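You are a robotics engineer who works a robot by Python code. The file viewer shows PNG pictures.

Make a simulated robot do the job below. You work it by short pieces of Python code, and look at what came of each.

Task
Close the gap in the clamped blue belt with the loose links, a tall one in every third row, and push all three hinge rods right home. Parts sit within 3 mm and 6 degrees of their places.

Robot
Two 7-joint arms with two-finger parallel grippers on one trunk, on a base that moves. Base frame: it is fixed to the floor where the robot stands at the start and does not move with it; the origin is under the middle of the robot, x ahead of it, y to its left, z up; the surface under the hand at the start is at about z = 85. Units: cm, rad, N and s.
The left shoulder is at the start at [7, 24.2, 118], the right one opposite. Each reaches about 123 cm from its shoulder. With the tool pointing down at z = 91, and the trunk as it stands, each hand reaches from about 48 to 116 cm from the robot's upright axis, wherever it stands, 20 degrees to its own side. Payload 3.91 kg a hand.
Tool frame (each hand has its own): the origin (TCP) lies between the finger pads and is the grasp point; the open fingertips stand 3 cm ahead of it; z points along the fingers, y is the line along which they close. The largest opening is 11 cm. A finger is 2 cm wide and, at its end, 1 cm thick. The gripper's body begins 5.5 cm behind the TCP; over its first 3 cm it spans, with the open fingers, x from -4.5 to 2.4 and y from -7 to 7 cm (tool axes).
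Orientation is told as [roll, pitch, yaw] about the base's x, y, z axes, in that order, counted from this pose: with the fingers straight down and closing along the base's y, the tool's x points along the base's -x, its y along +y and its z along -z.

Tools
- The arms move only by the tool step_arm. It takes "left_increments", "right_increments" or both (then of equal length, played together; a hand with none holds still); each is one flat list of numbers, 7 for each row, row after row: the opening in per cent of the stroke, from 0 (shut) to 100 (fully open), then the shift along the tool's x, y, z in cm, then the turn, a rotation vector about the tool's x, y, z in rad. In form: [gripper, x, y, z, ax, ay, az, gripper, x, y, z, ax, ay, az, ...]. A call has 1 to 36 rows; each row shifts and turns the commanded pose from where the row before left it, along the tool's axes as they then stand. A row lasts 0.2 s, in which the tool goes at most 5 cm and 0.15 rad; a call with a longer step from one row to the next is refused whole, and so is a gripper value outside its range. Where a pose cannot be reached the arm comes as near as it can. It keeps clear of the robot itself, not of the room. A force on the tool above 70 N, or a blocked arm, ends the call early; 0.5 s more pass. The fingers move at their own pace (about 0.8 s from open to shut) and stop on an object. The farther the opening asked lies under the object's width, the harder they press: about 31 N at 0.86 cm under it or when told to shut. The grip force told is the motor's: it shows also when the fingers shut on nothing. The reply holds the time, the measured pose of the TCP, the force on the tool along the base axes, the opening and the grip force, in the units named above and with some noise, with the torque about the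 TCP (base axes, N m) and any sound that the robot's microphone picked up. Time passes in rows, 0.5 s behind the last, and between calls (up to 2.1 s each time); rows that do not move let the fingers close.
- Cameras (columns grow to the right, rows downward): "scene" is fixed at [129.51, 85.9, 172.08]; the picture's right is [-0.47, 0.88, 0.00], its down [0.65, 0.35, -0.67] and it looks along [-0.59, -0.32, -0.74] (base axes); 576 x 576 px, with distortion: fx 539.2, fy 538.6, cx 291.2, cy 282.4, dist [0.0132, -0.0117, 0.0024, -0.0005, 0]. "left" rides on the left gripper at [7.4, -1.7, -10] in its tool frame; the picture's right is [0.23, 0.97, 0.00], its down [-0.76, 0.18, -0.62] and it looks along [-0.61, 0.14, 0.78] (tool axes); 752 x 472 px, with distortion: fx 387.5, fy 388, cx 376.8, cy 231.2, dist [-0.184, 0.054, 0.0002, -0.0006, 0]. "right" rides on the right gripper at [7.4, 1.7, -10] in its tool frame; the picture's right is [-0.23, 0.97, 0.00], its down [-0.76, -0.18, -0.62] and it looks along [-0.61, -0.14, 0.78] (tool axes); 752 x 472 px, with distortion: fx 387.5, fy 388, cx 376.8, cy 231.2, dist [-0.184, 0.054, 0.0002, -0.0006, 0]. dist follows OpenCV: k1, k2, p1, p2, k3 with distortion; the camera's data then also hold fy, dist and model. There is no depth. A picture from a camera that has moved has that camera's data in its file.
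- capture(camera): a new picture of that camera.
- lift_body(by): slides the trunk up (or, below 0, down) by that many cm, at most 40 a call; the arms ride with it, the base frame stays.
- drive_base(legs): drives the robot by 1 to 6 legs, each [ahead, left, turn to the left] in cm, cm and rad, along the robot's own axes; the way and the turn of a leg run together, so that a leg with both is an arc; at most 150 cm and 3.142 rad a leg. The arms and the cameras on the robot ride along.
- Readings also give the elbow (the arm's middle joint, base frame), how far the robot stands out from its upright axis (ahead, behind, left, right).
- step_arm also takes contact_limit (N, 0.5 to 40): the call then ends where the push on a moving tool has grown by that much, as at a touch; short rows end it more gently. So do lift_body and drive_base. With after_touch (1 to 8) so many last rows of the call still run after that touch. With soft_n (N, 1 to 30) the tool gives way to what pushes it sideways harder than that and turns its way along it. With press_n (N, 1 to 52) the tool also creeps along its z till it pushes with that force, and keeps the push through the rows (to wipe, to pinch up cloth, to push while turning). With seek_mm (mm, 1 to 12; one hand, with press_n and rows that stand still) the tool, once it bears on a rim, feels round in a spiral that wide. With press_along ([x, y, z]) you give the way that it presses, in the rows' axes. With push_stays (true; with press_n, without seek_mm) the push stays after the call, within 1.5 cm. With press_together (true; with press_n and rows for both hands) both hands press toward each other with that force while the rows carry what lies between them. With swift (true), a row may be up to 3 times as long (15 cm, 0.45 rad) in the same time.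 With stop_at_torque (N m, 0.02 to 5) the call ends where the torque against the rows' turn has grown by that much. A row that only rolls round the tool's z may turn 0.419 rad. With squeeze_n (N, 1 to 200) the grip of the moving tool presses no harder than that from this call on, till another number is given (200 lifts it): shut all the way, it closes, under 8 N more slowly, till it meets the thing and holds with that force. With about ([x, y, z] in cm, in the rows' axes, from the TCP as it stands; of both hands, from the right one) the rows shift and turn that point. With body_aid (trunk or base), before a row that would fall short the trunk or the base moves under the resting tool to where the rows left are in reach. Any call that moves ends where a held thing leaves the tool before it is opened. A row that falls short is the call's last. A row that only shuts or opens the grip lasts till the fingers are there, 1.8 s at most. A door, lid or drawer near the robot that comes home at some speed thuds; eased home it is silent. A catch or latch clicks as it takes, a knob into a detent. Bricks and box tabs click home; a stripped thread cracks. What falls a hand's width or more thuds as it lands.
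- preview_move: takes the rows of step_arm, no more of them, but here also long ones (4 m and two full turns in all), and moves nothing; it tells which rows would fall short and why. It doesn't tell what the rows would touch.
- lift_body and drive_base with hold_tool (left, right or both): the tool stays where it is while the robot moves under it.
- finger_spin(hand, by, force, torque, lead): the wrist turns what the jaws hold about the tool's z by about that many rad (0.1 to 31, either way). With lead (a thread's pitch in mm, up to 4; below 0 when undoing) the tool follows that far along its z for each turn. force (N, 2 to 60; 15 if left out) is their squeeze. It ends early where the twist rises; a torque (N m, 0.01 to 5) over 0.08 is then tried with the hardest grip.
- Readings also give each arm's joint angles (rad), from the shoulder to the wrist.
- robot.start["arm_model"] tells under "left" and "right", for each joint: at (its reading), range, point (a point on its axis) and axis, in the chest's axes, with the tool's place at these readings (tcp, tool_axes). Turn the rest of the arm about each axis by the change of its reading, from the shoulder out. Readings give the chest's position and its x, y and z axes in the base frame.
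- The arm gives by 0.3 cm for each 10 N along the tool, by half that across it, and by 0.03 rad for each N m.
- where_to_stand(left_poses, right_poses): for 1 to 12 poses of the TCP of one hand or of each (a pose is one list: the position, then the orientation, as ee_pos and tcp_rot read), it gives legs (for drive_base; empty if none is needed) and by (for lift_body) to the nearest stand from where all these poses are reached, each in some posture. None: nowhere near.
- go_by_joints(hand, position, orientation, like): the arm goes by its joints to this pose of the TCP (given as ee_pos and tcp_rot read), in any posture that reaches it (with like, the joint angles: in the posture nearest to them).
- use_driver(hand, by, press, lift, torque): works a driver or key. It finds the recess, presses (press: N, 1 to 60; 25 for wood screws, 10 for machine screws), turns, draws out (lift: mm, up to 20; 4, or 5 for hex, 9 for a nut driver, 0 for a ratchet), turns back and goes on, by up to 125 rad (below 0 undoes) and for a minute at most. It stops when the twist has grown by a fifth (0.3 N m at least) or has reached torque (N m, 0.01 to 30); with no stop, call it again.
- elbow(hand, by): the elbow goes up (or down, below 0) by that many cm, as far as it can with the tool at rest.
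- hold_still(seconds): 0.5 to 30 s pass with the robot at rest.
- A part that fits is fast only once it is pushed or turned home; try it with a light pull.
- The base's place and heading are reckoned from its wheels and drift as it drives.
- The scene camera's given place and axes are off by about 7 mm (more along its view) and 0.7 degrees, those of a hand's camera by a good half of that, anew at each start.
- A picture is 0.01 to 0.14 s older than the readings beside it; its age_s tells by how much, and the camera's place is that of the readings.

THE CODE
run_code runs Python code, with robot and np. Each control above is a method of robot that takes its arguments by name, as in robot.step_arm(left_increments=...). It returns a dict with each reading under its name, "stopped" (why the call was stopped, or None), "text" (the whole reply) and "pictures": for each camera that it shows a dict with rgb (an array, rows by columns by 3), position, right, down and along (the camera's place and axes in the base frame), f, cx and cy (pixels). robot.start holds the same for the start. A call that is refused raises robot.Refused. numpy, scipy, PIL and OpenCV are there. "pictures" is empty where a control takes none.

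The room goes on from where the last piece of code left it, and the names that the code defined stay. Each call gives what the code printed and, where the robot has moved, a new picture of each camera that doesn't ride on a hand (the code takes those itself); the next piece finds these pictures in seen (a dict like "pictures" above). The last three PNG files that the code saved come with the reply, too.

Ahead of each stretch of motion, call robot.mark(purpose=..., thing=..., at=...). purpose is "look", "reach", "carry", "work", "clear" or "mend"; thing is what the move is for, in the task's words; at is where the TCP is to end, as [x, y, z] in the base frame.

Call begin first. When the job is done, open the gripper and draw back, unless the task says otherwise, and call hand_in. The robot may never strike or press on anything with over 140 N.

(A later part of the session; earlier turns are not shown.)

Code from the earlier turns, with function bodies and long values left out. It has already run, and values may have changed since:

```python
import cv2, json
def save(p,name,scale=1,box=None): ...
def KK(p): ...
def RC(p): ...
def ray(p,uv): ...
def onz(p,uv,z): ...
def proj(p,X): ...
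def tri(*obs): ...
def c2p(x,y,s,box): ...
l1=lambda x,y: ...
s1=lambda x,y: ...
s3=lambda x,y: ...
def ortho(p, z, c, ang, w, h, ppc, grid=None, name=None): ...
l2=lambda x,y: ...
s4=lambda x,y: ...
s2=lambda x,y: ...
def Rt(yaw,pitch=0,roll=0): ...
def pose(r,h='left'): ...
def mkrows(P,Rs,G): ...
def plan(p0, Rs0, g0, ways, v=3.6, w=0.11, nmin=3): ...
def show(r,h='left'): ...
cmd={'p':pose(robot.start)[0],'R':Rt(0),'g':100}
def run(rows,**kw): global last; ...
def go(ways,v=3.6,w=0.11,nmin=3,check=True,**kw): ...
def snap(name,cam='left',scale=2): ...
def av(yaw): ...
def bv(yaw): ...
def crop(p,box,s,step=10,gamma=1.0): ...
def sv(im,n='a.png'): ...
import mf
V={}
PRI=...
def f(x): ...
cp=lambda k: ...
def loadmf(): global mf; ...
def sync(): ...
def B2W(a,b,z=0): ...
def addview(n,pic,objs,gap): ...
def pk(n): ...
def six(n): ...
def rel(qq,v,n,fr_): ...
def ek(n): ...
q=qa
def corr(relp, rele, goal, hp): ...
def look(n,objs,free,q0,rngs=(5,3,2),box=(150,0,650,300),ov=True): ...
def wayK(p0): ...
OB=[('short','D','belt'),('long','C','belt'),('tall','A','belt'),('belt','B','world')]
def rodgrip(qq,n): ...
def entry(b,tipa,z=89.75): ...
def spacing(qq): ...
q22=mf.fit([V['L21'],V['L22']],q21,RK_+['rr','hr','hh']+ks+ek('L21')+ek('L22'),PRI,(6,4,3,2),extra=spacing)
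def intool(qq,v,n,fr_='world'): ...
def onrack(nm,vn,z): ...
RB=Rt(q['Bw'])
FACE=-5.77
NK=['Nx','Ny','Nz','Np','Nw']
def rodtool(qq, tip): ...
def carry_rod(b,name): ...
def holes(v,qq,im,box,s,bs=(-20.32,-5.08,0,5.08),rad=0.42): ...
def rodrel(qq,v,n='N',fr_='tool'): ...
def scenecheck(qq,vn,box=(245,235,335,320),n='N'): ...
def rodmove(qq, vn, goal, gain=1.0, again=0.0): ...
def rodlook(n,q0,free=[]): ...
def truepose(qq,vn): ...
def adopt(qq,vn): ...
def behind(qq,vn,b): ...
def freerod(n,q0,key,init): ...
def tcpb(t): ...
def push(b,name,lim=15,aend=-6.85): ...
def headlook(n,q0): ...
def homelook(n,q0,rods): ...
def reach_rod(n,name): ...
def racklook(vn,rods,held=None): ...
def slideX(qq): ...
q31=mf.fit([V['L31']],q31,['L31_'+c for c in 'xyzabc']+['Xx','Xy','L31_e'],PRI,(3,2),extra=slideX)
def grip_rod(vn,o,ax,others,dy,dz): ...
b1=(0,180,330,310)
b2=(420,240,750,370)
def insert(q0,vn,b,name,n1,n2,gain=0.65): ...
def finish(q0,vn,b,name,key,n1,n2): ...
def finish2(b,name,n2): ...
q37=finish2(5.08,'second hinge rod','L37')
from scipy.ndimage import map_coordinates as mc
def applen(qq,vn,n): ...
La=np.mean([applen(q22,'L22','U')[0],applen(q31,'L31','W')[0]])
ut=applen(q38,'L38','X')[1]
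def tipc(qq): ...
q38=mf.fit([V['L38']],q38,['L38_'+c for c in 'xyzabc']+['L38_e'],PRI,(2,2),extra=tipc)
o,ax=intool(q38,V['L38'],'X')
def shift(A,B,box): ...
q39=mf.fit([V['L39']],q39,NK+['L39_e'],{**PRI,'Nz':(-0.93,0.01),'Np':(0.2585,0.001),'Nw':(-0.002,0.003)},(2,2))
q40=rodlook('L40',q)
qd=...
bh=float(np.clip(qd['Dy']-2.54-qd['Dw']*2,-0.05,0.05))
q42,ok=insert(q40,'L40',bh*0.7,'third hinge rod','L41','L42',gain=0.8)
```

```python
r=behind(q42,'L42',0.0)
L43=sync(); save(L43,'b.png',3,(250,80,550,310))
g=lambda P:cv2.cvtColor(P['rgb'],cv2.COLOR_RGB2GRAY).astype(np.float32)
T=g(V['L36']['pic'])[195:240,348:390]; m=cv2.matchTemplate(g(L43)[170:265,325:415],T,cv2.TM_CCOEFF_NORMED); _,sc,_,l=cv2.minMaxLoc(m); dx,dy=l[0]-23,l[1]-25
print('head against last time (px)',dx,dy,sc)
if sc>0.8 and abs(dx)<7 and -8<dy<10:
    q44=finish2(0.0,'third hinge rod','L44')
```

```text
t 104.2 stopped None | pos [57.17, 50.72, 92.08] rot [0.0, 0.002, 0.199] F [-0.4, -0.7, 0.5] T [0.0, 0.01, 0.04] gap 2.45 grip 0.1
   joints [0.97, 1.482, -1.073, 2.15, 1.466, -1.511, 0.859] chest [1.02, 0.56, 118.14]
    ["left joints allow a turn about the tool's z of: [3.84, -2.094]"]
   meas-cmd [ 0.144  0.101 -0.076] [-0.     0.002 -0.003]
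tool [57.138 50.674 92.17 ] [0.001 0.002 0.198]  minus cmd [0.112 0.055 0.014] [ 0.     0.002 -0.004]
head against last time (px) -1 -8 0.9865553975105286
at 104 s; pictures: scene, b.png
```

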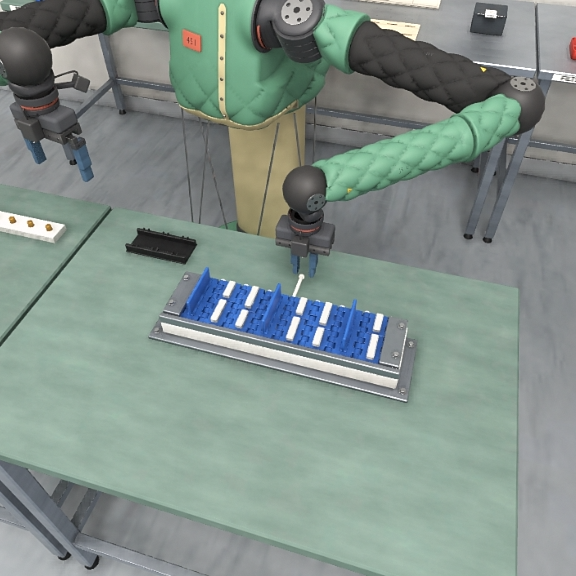

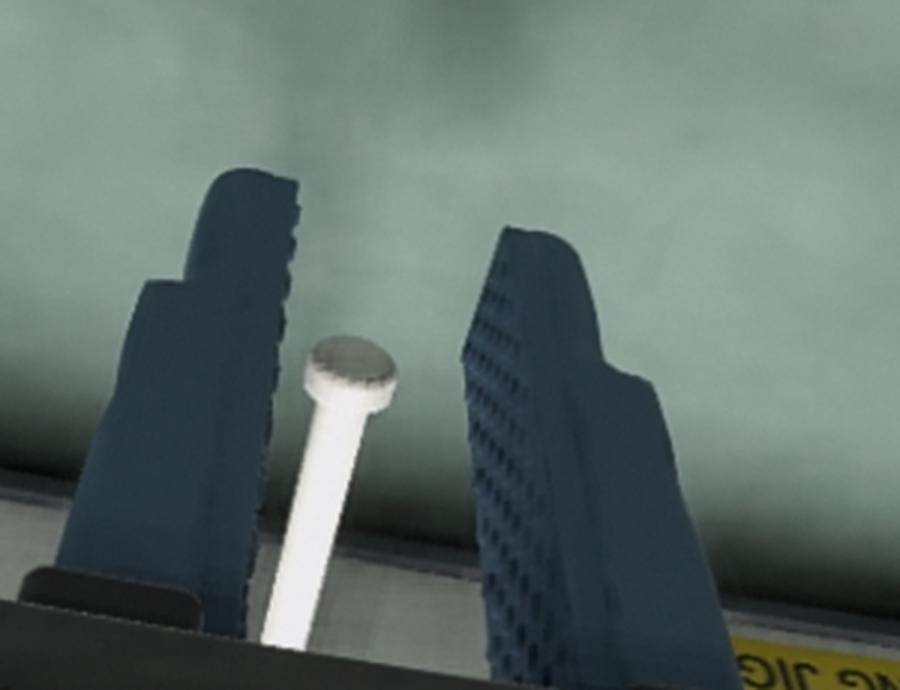

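```python
print(tcpb(cmd['p']))
q44=finish2(0.0,'third hinge rod','L44')
```

```text
[-14.085   0.031   3.134]
t 109.1 stopped None | pos [64.03, 51.92, 92.24] rot [0.0, 0.01, 0.2] F [-7.7, -2.0, -0.4] T [-0.05, 0.19, 0.01] gap 0.0 grip 22.4
   joints [1.079, 1.374, -1.136, 1.991, 1.466, -1.566, 0.798] chest [0.89, 0.44, 117.73]
    ["left joints allow a turn about the tool's z of: [3.665, -2.094]"]
   meas-cmd [-0.251 -0.188  0.064] [-0.002  0.01  -0.002]
tcp in belt [-7.084 -0.134  3.204] force in belt [-7.945 -0.411 -0.4  ]
tool [63.894 51.93  92.121] [-0.     0.009  0.201]  minus cmd [-0.387 -0.179 -0.055] [-0.002  0.009 -0.001]
 view L44 135 med|e| 0.18 fing []
L44_x=0.0513(0.016)  L44_y=0.1041(0.018)  L44_z=0.0851(0.022)  L44_a=-0.0002(0.001)  L44_b=-0.0002(0.001)  L44_c=-0.0001(0.001)  L44_e=-0.2957(0.193)
tcp in belt (picture) [-7.144 -0.005  3.17 ]
at 109 s; pictures: scene, a.png, c.png
```

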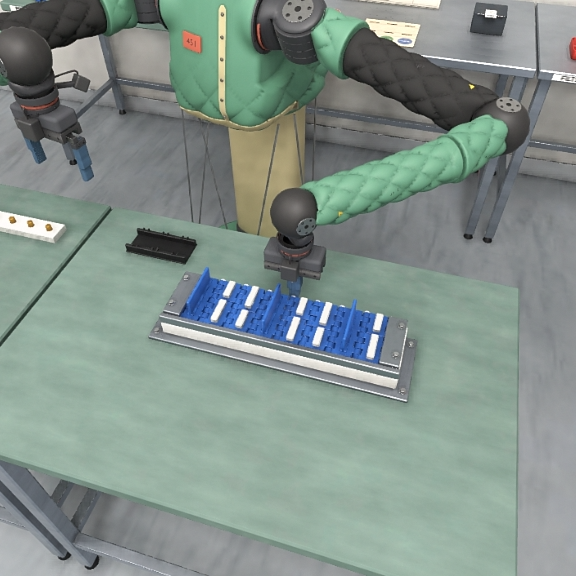

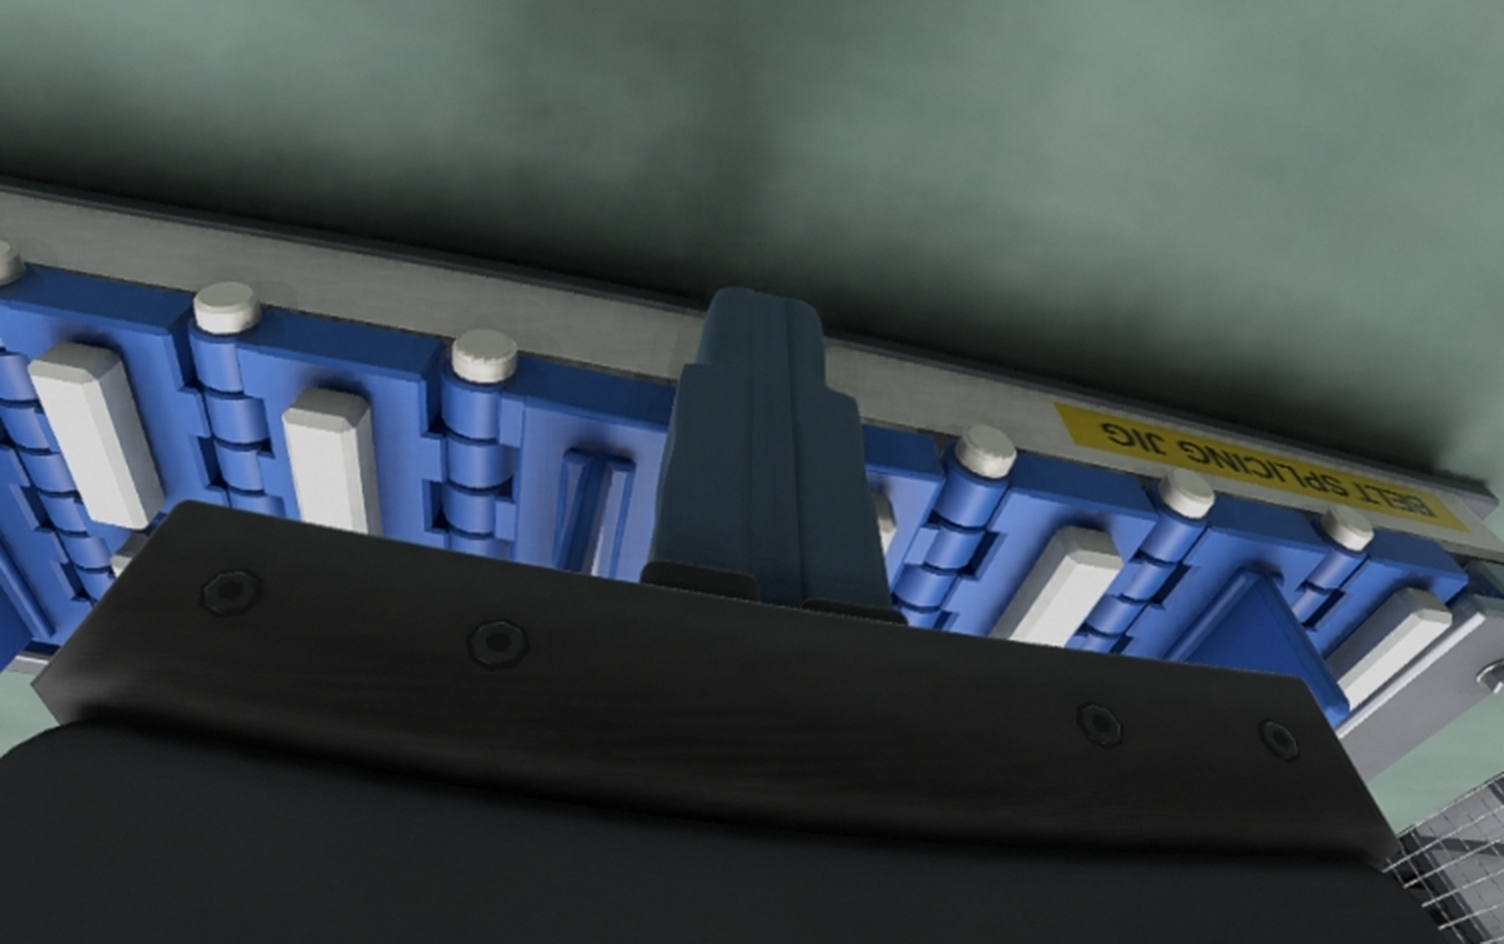

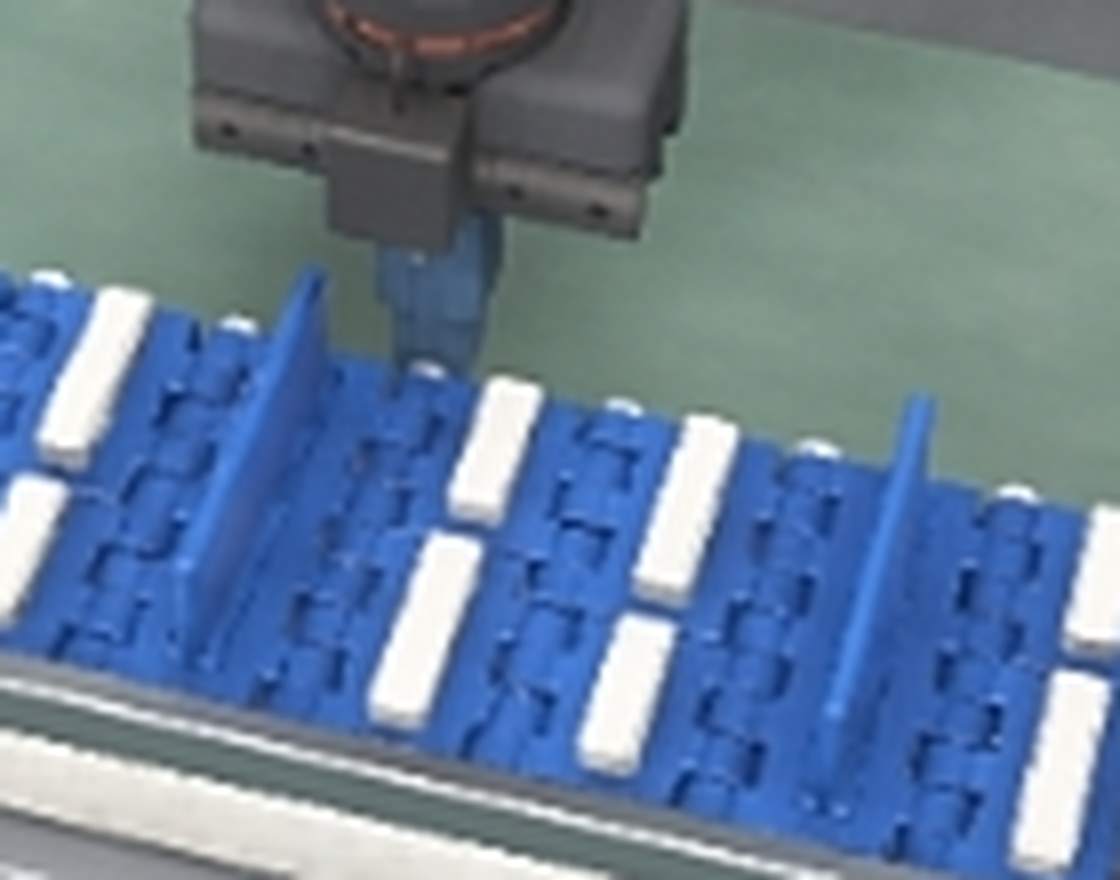

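```python
cmd['p'],cmd['R']=B2W(-6.8,0,q['Bz']+3.14),RB
pf=B2W(-9.5,0,104)
robot.mark(purpose='clear',thing='blue belt',at=[float(x) for x in pf])
go([(B2W(-8.6,0,q['Bz']+3.8),RB,8),(B2W(-9.5,0,98),RB,70),(pf,RB,100)],v=2.8)
q45=homelook('L45',q,{'E':-5.08,'O':0,'Z':5.08})
V['L45']['objs']=OB
PRI2={**PRI,'Ax':(0,0.3),'Ay':(-2.54,0.3),'Aw':(0,0.05),'Cx':(2.6,0.3),'Cy':(2.54,0.3),'Cw':(0,0.05),'Dx':(-3.25,0.3),'Dy':(2.54,0.3),'Dw':(0,0.05)}
q45=mf.fit([V['L45']],q45,['Ax','Ay','Aw','Cx','Cy','Cw','Dx','Dy','Dw']+['L45_'+c for c in 'xyzabc'],PRI2,(2,2))
V['L45']['objs']=OB+[('rod',k,'belt') for k in 'EOZ']
mf.overlay(V['L45'],q45,(200,60,560,290),5,'b.png')
save(V['L45']['pic'],'a.png',2.4,(0,0,752,340))
save(robot.capture(camera='scene')['pictures']['scene'],'c.png',5,(110,210,440,420))
```

```text
t 110.9 stopped None | pos [61.68, 51.63, 104.17] rot [0.0, 0.004, 0.205] F [0.3, -0.7, -0.5] T [0.03, 0.0, -0.04] gap 11.0 grip 0.2
   joints [1.178, 1.407, -1.016, 2.053, 1.588, -1.745, 0.834] chest [1.07, 0.48, 117.75]
    ["left joints allow a turn about the tool's z of: [3.84, -2.094]"]
   meas-cmd [0.044 0.065 0.17 ] [-0.001  0.004  0.002]
tool [ 61.62   51.517 104.097] [-0.     0.004  0.205]  minus cmd [-0.016 -0.048  0.097] [-0.001  0.004  0.002]
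 view L45 366 med|e| 0.23 fing []
L45_x=0.0224(0.024)  L45_y=0.0225(0.026)  L45_z=-0.0279(0.029)  L45_a=0.0001(0.001)  L45_b=0.0002(0.001)  L45_c=0.0010(0.001)  L45_e=-0.0898(0.101)
 view L45 370 med|e| 0.16 fing []
Ax=0.0482(0.037)  Ay=-2.5536(0.106)  Aw=-0.0127(0.025)  Cx=2.6910(0.194)  Cy=2.5577(0.025)  Cw=0.0023(0.014)  Dx=-3.1614(0.035)  Dy=2.5926(0.026)  Dw=0.0142(0.016)  L45_x=0.0230(0.025)  L45_y=0.0355(0.027)  L45_z=-0.0145(0.028)  L45_a=-0.0000(0.001)  L45_b=0.0000(0.001)  L45_c=0.0008(0.001)
at 111 s; pictures: scene, b.png, a.png, c.png
```

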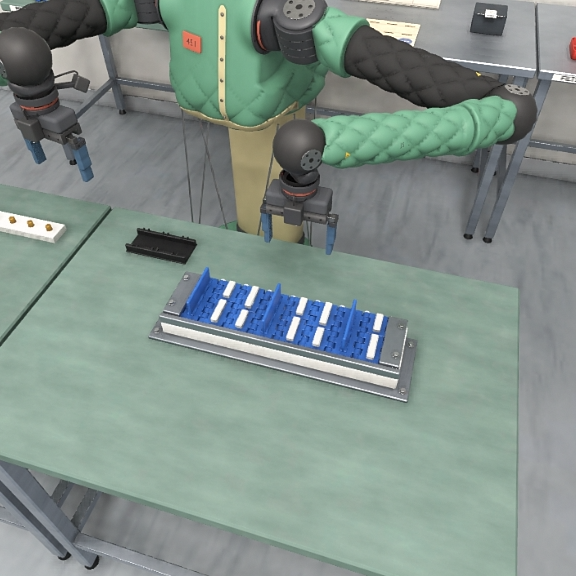

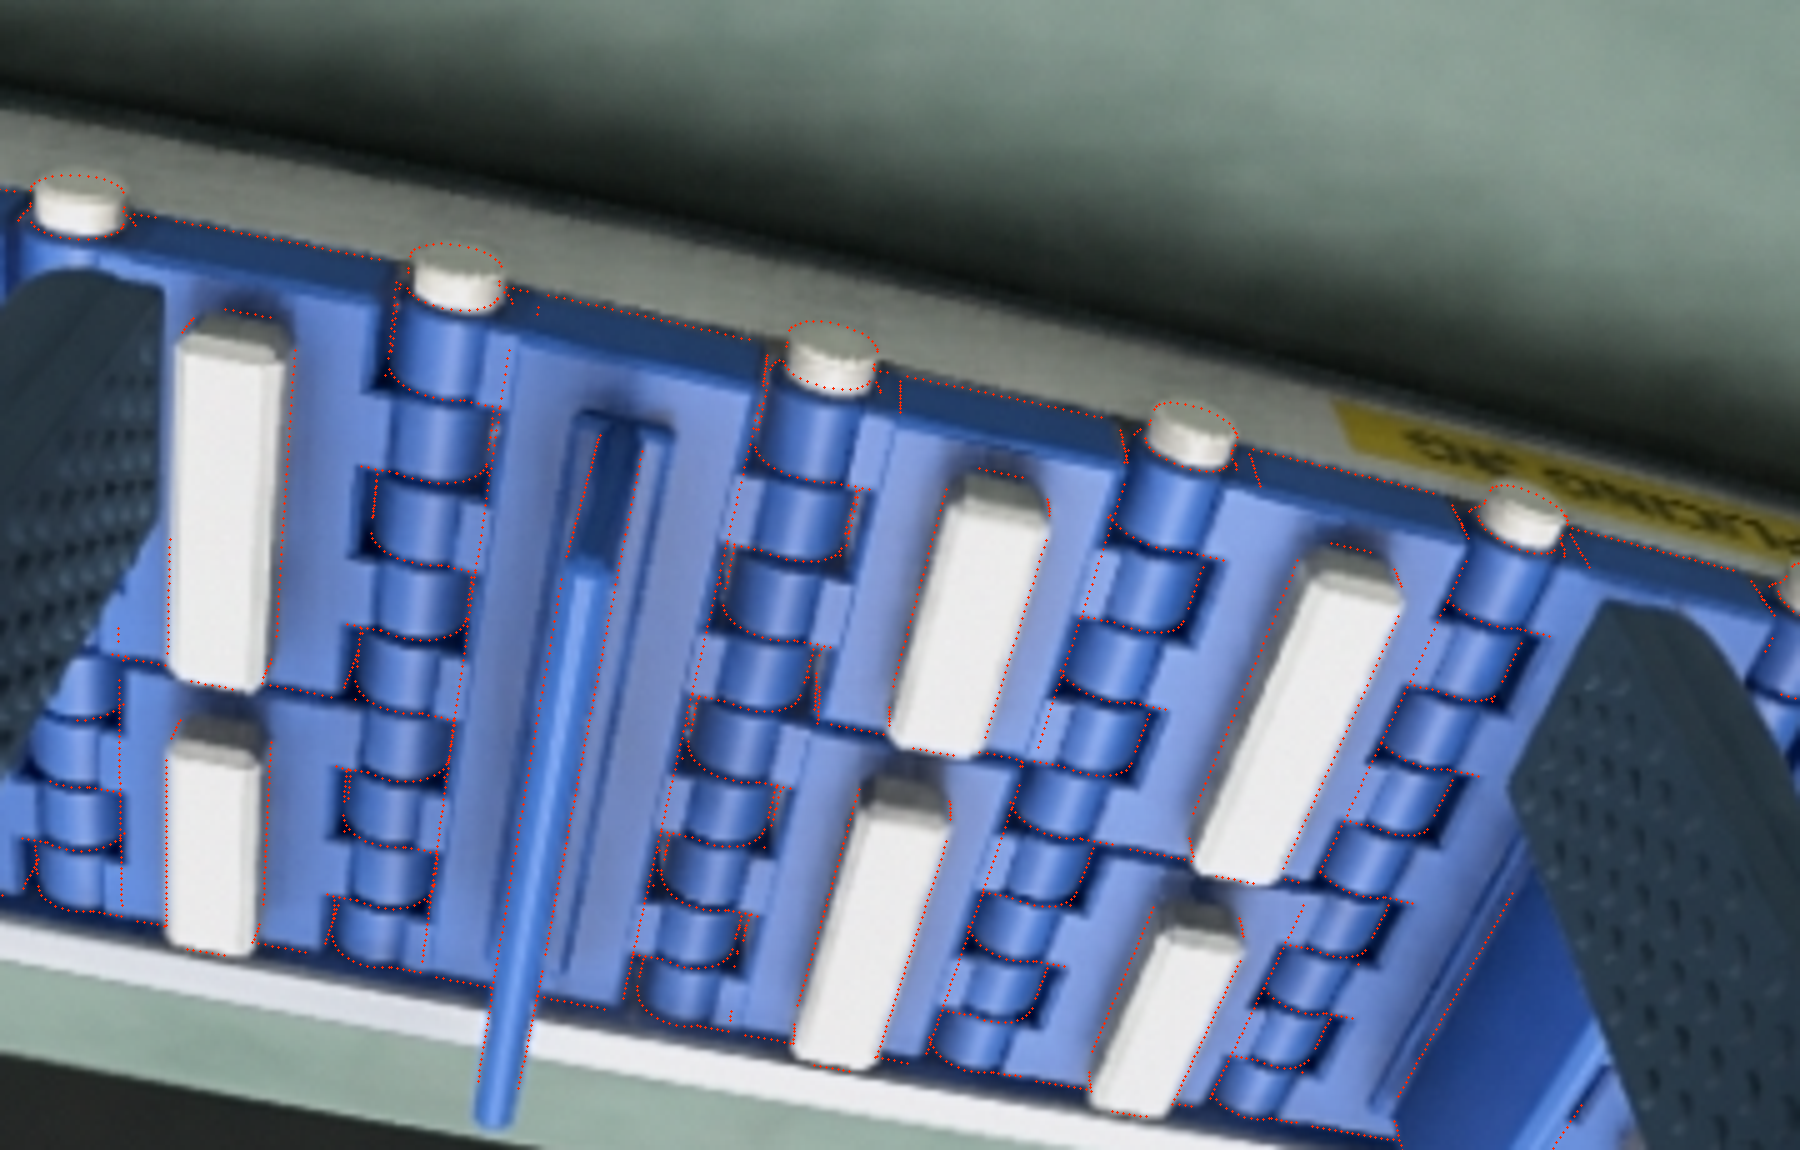

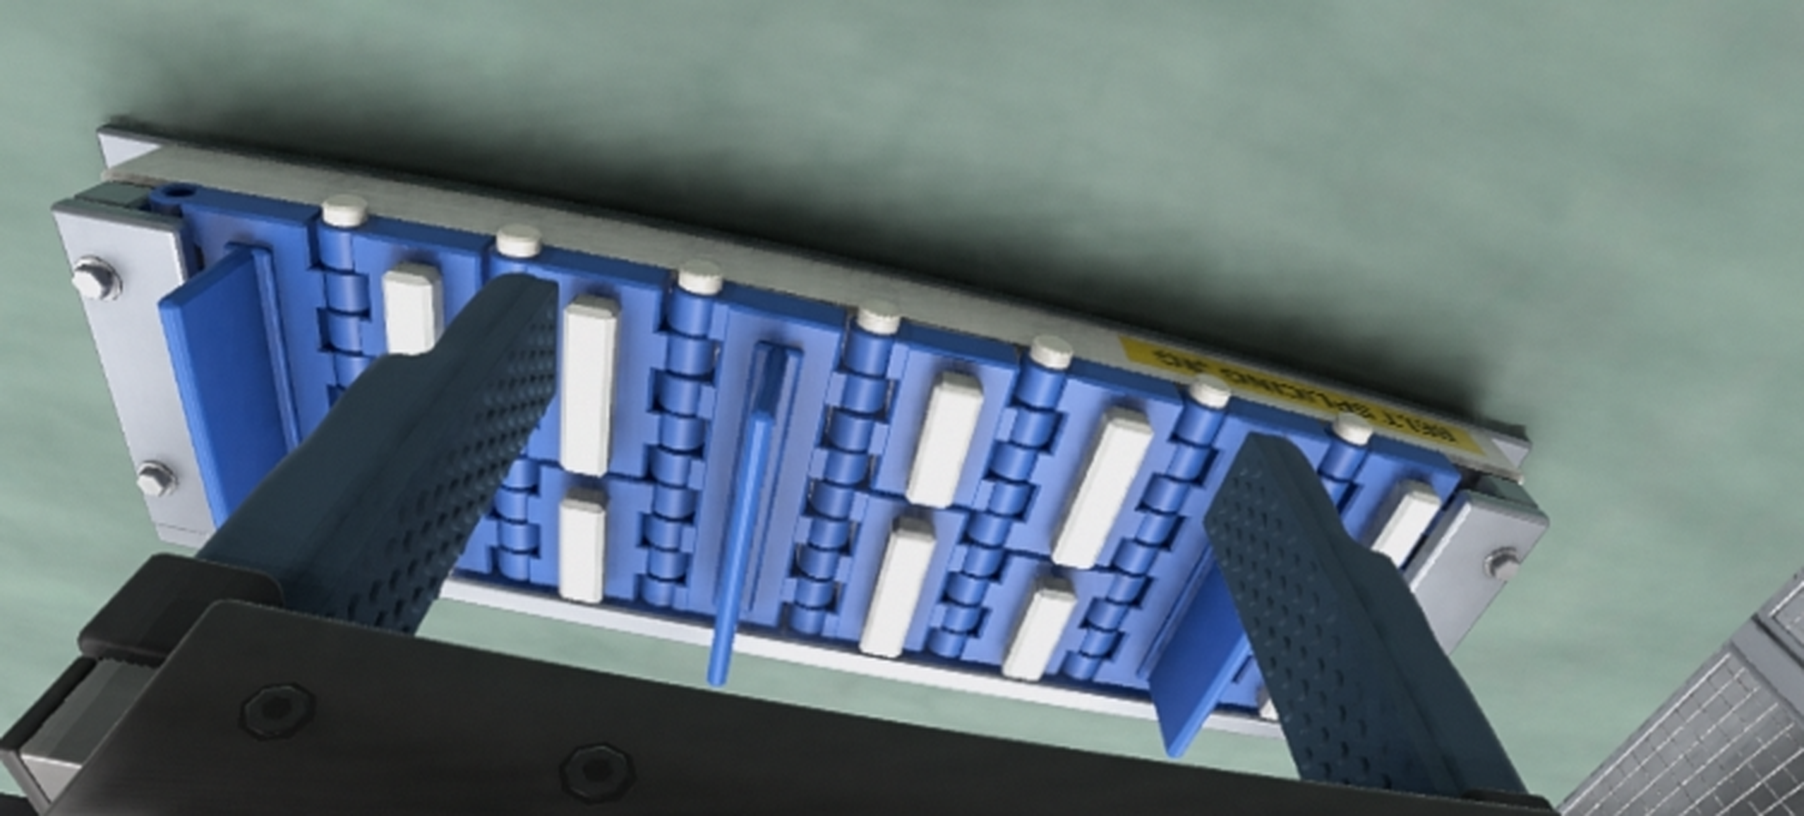

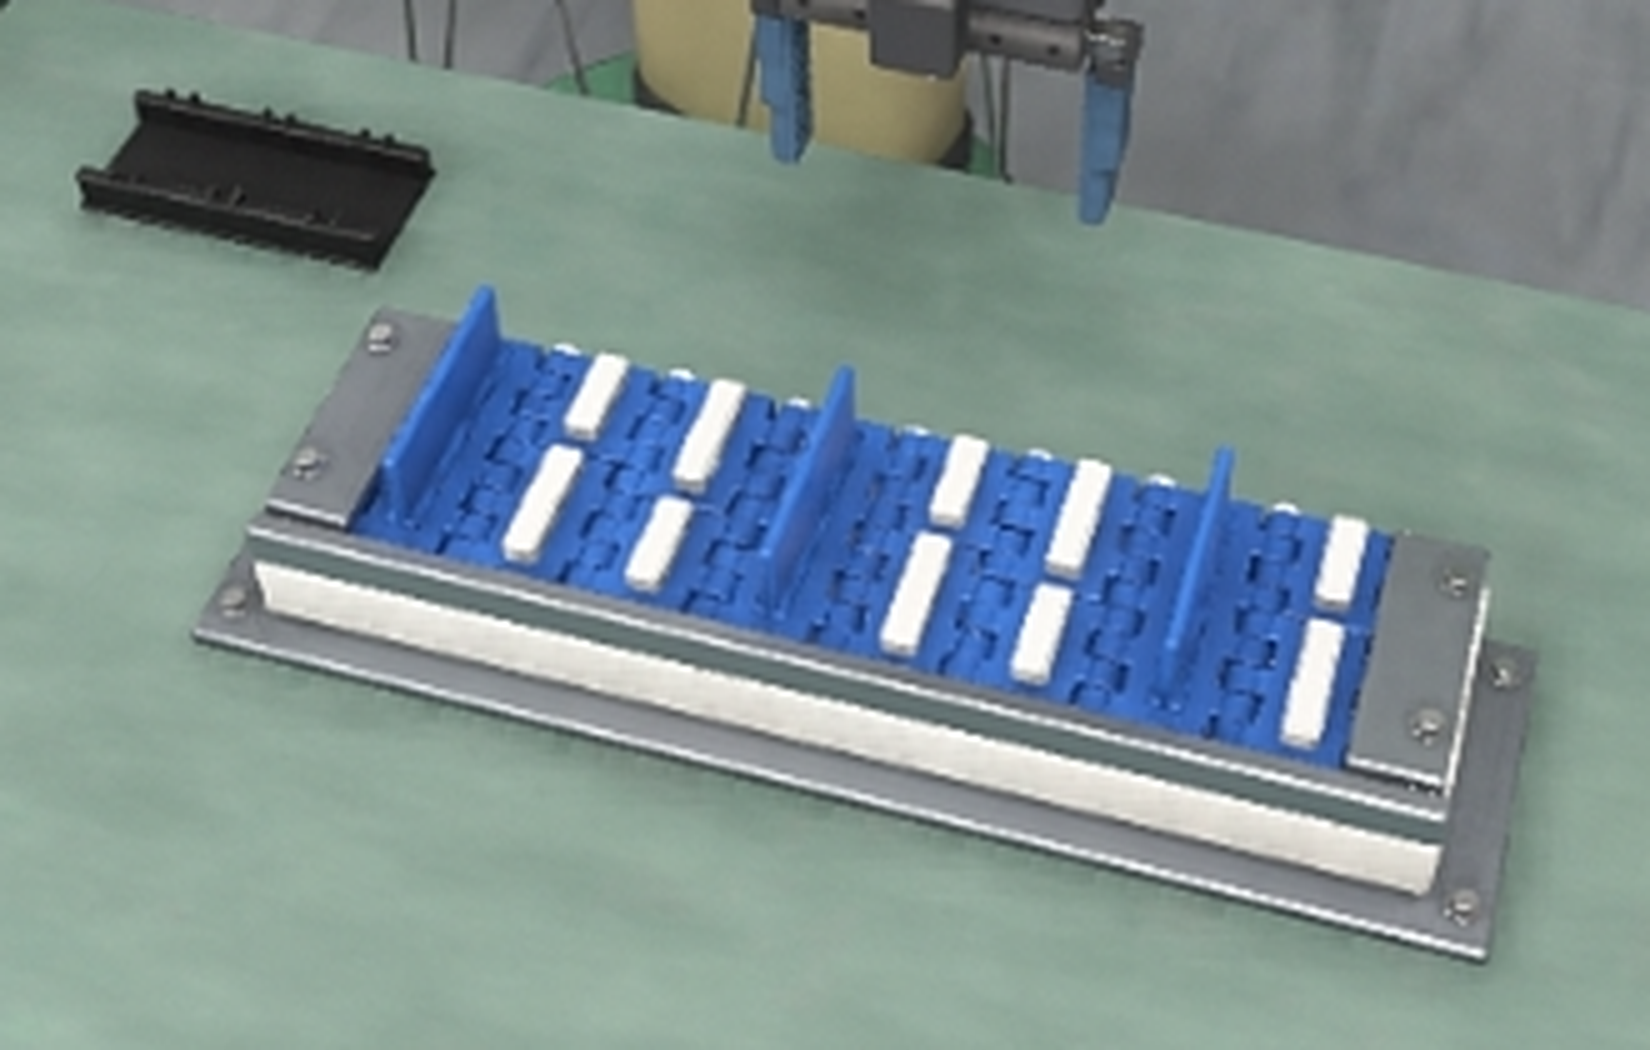

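Request:
hand_in()

```text
Handed in.
```

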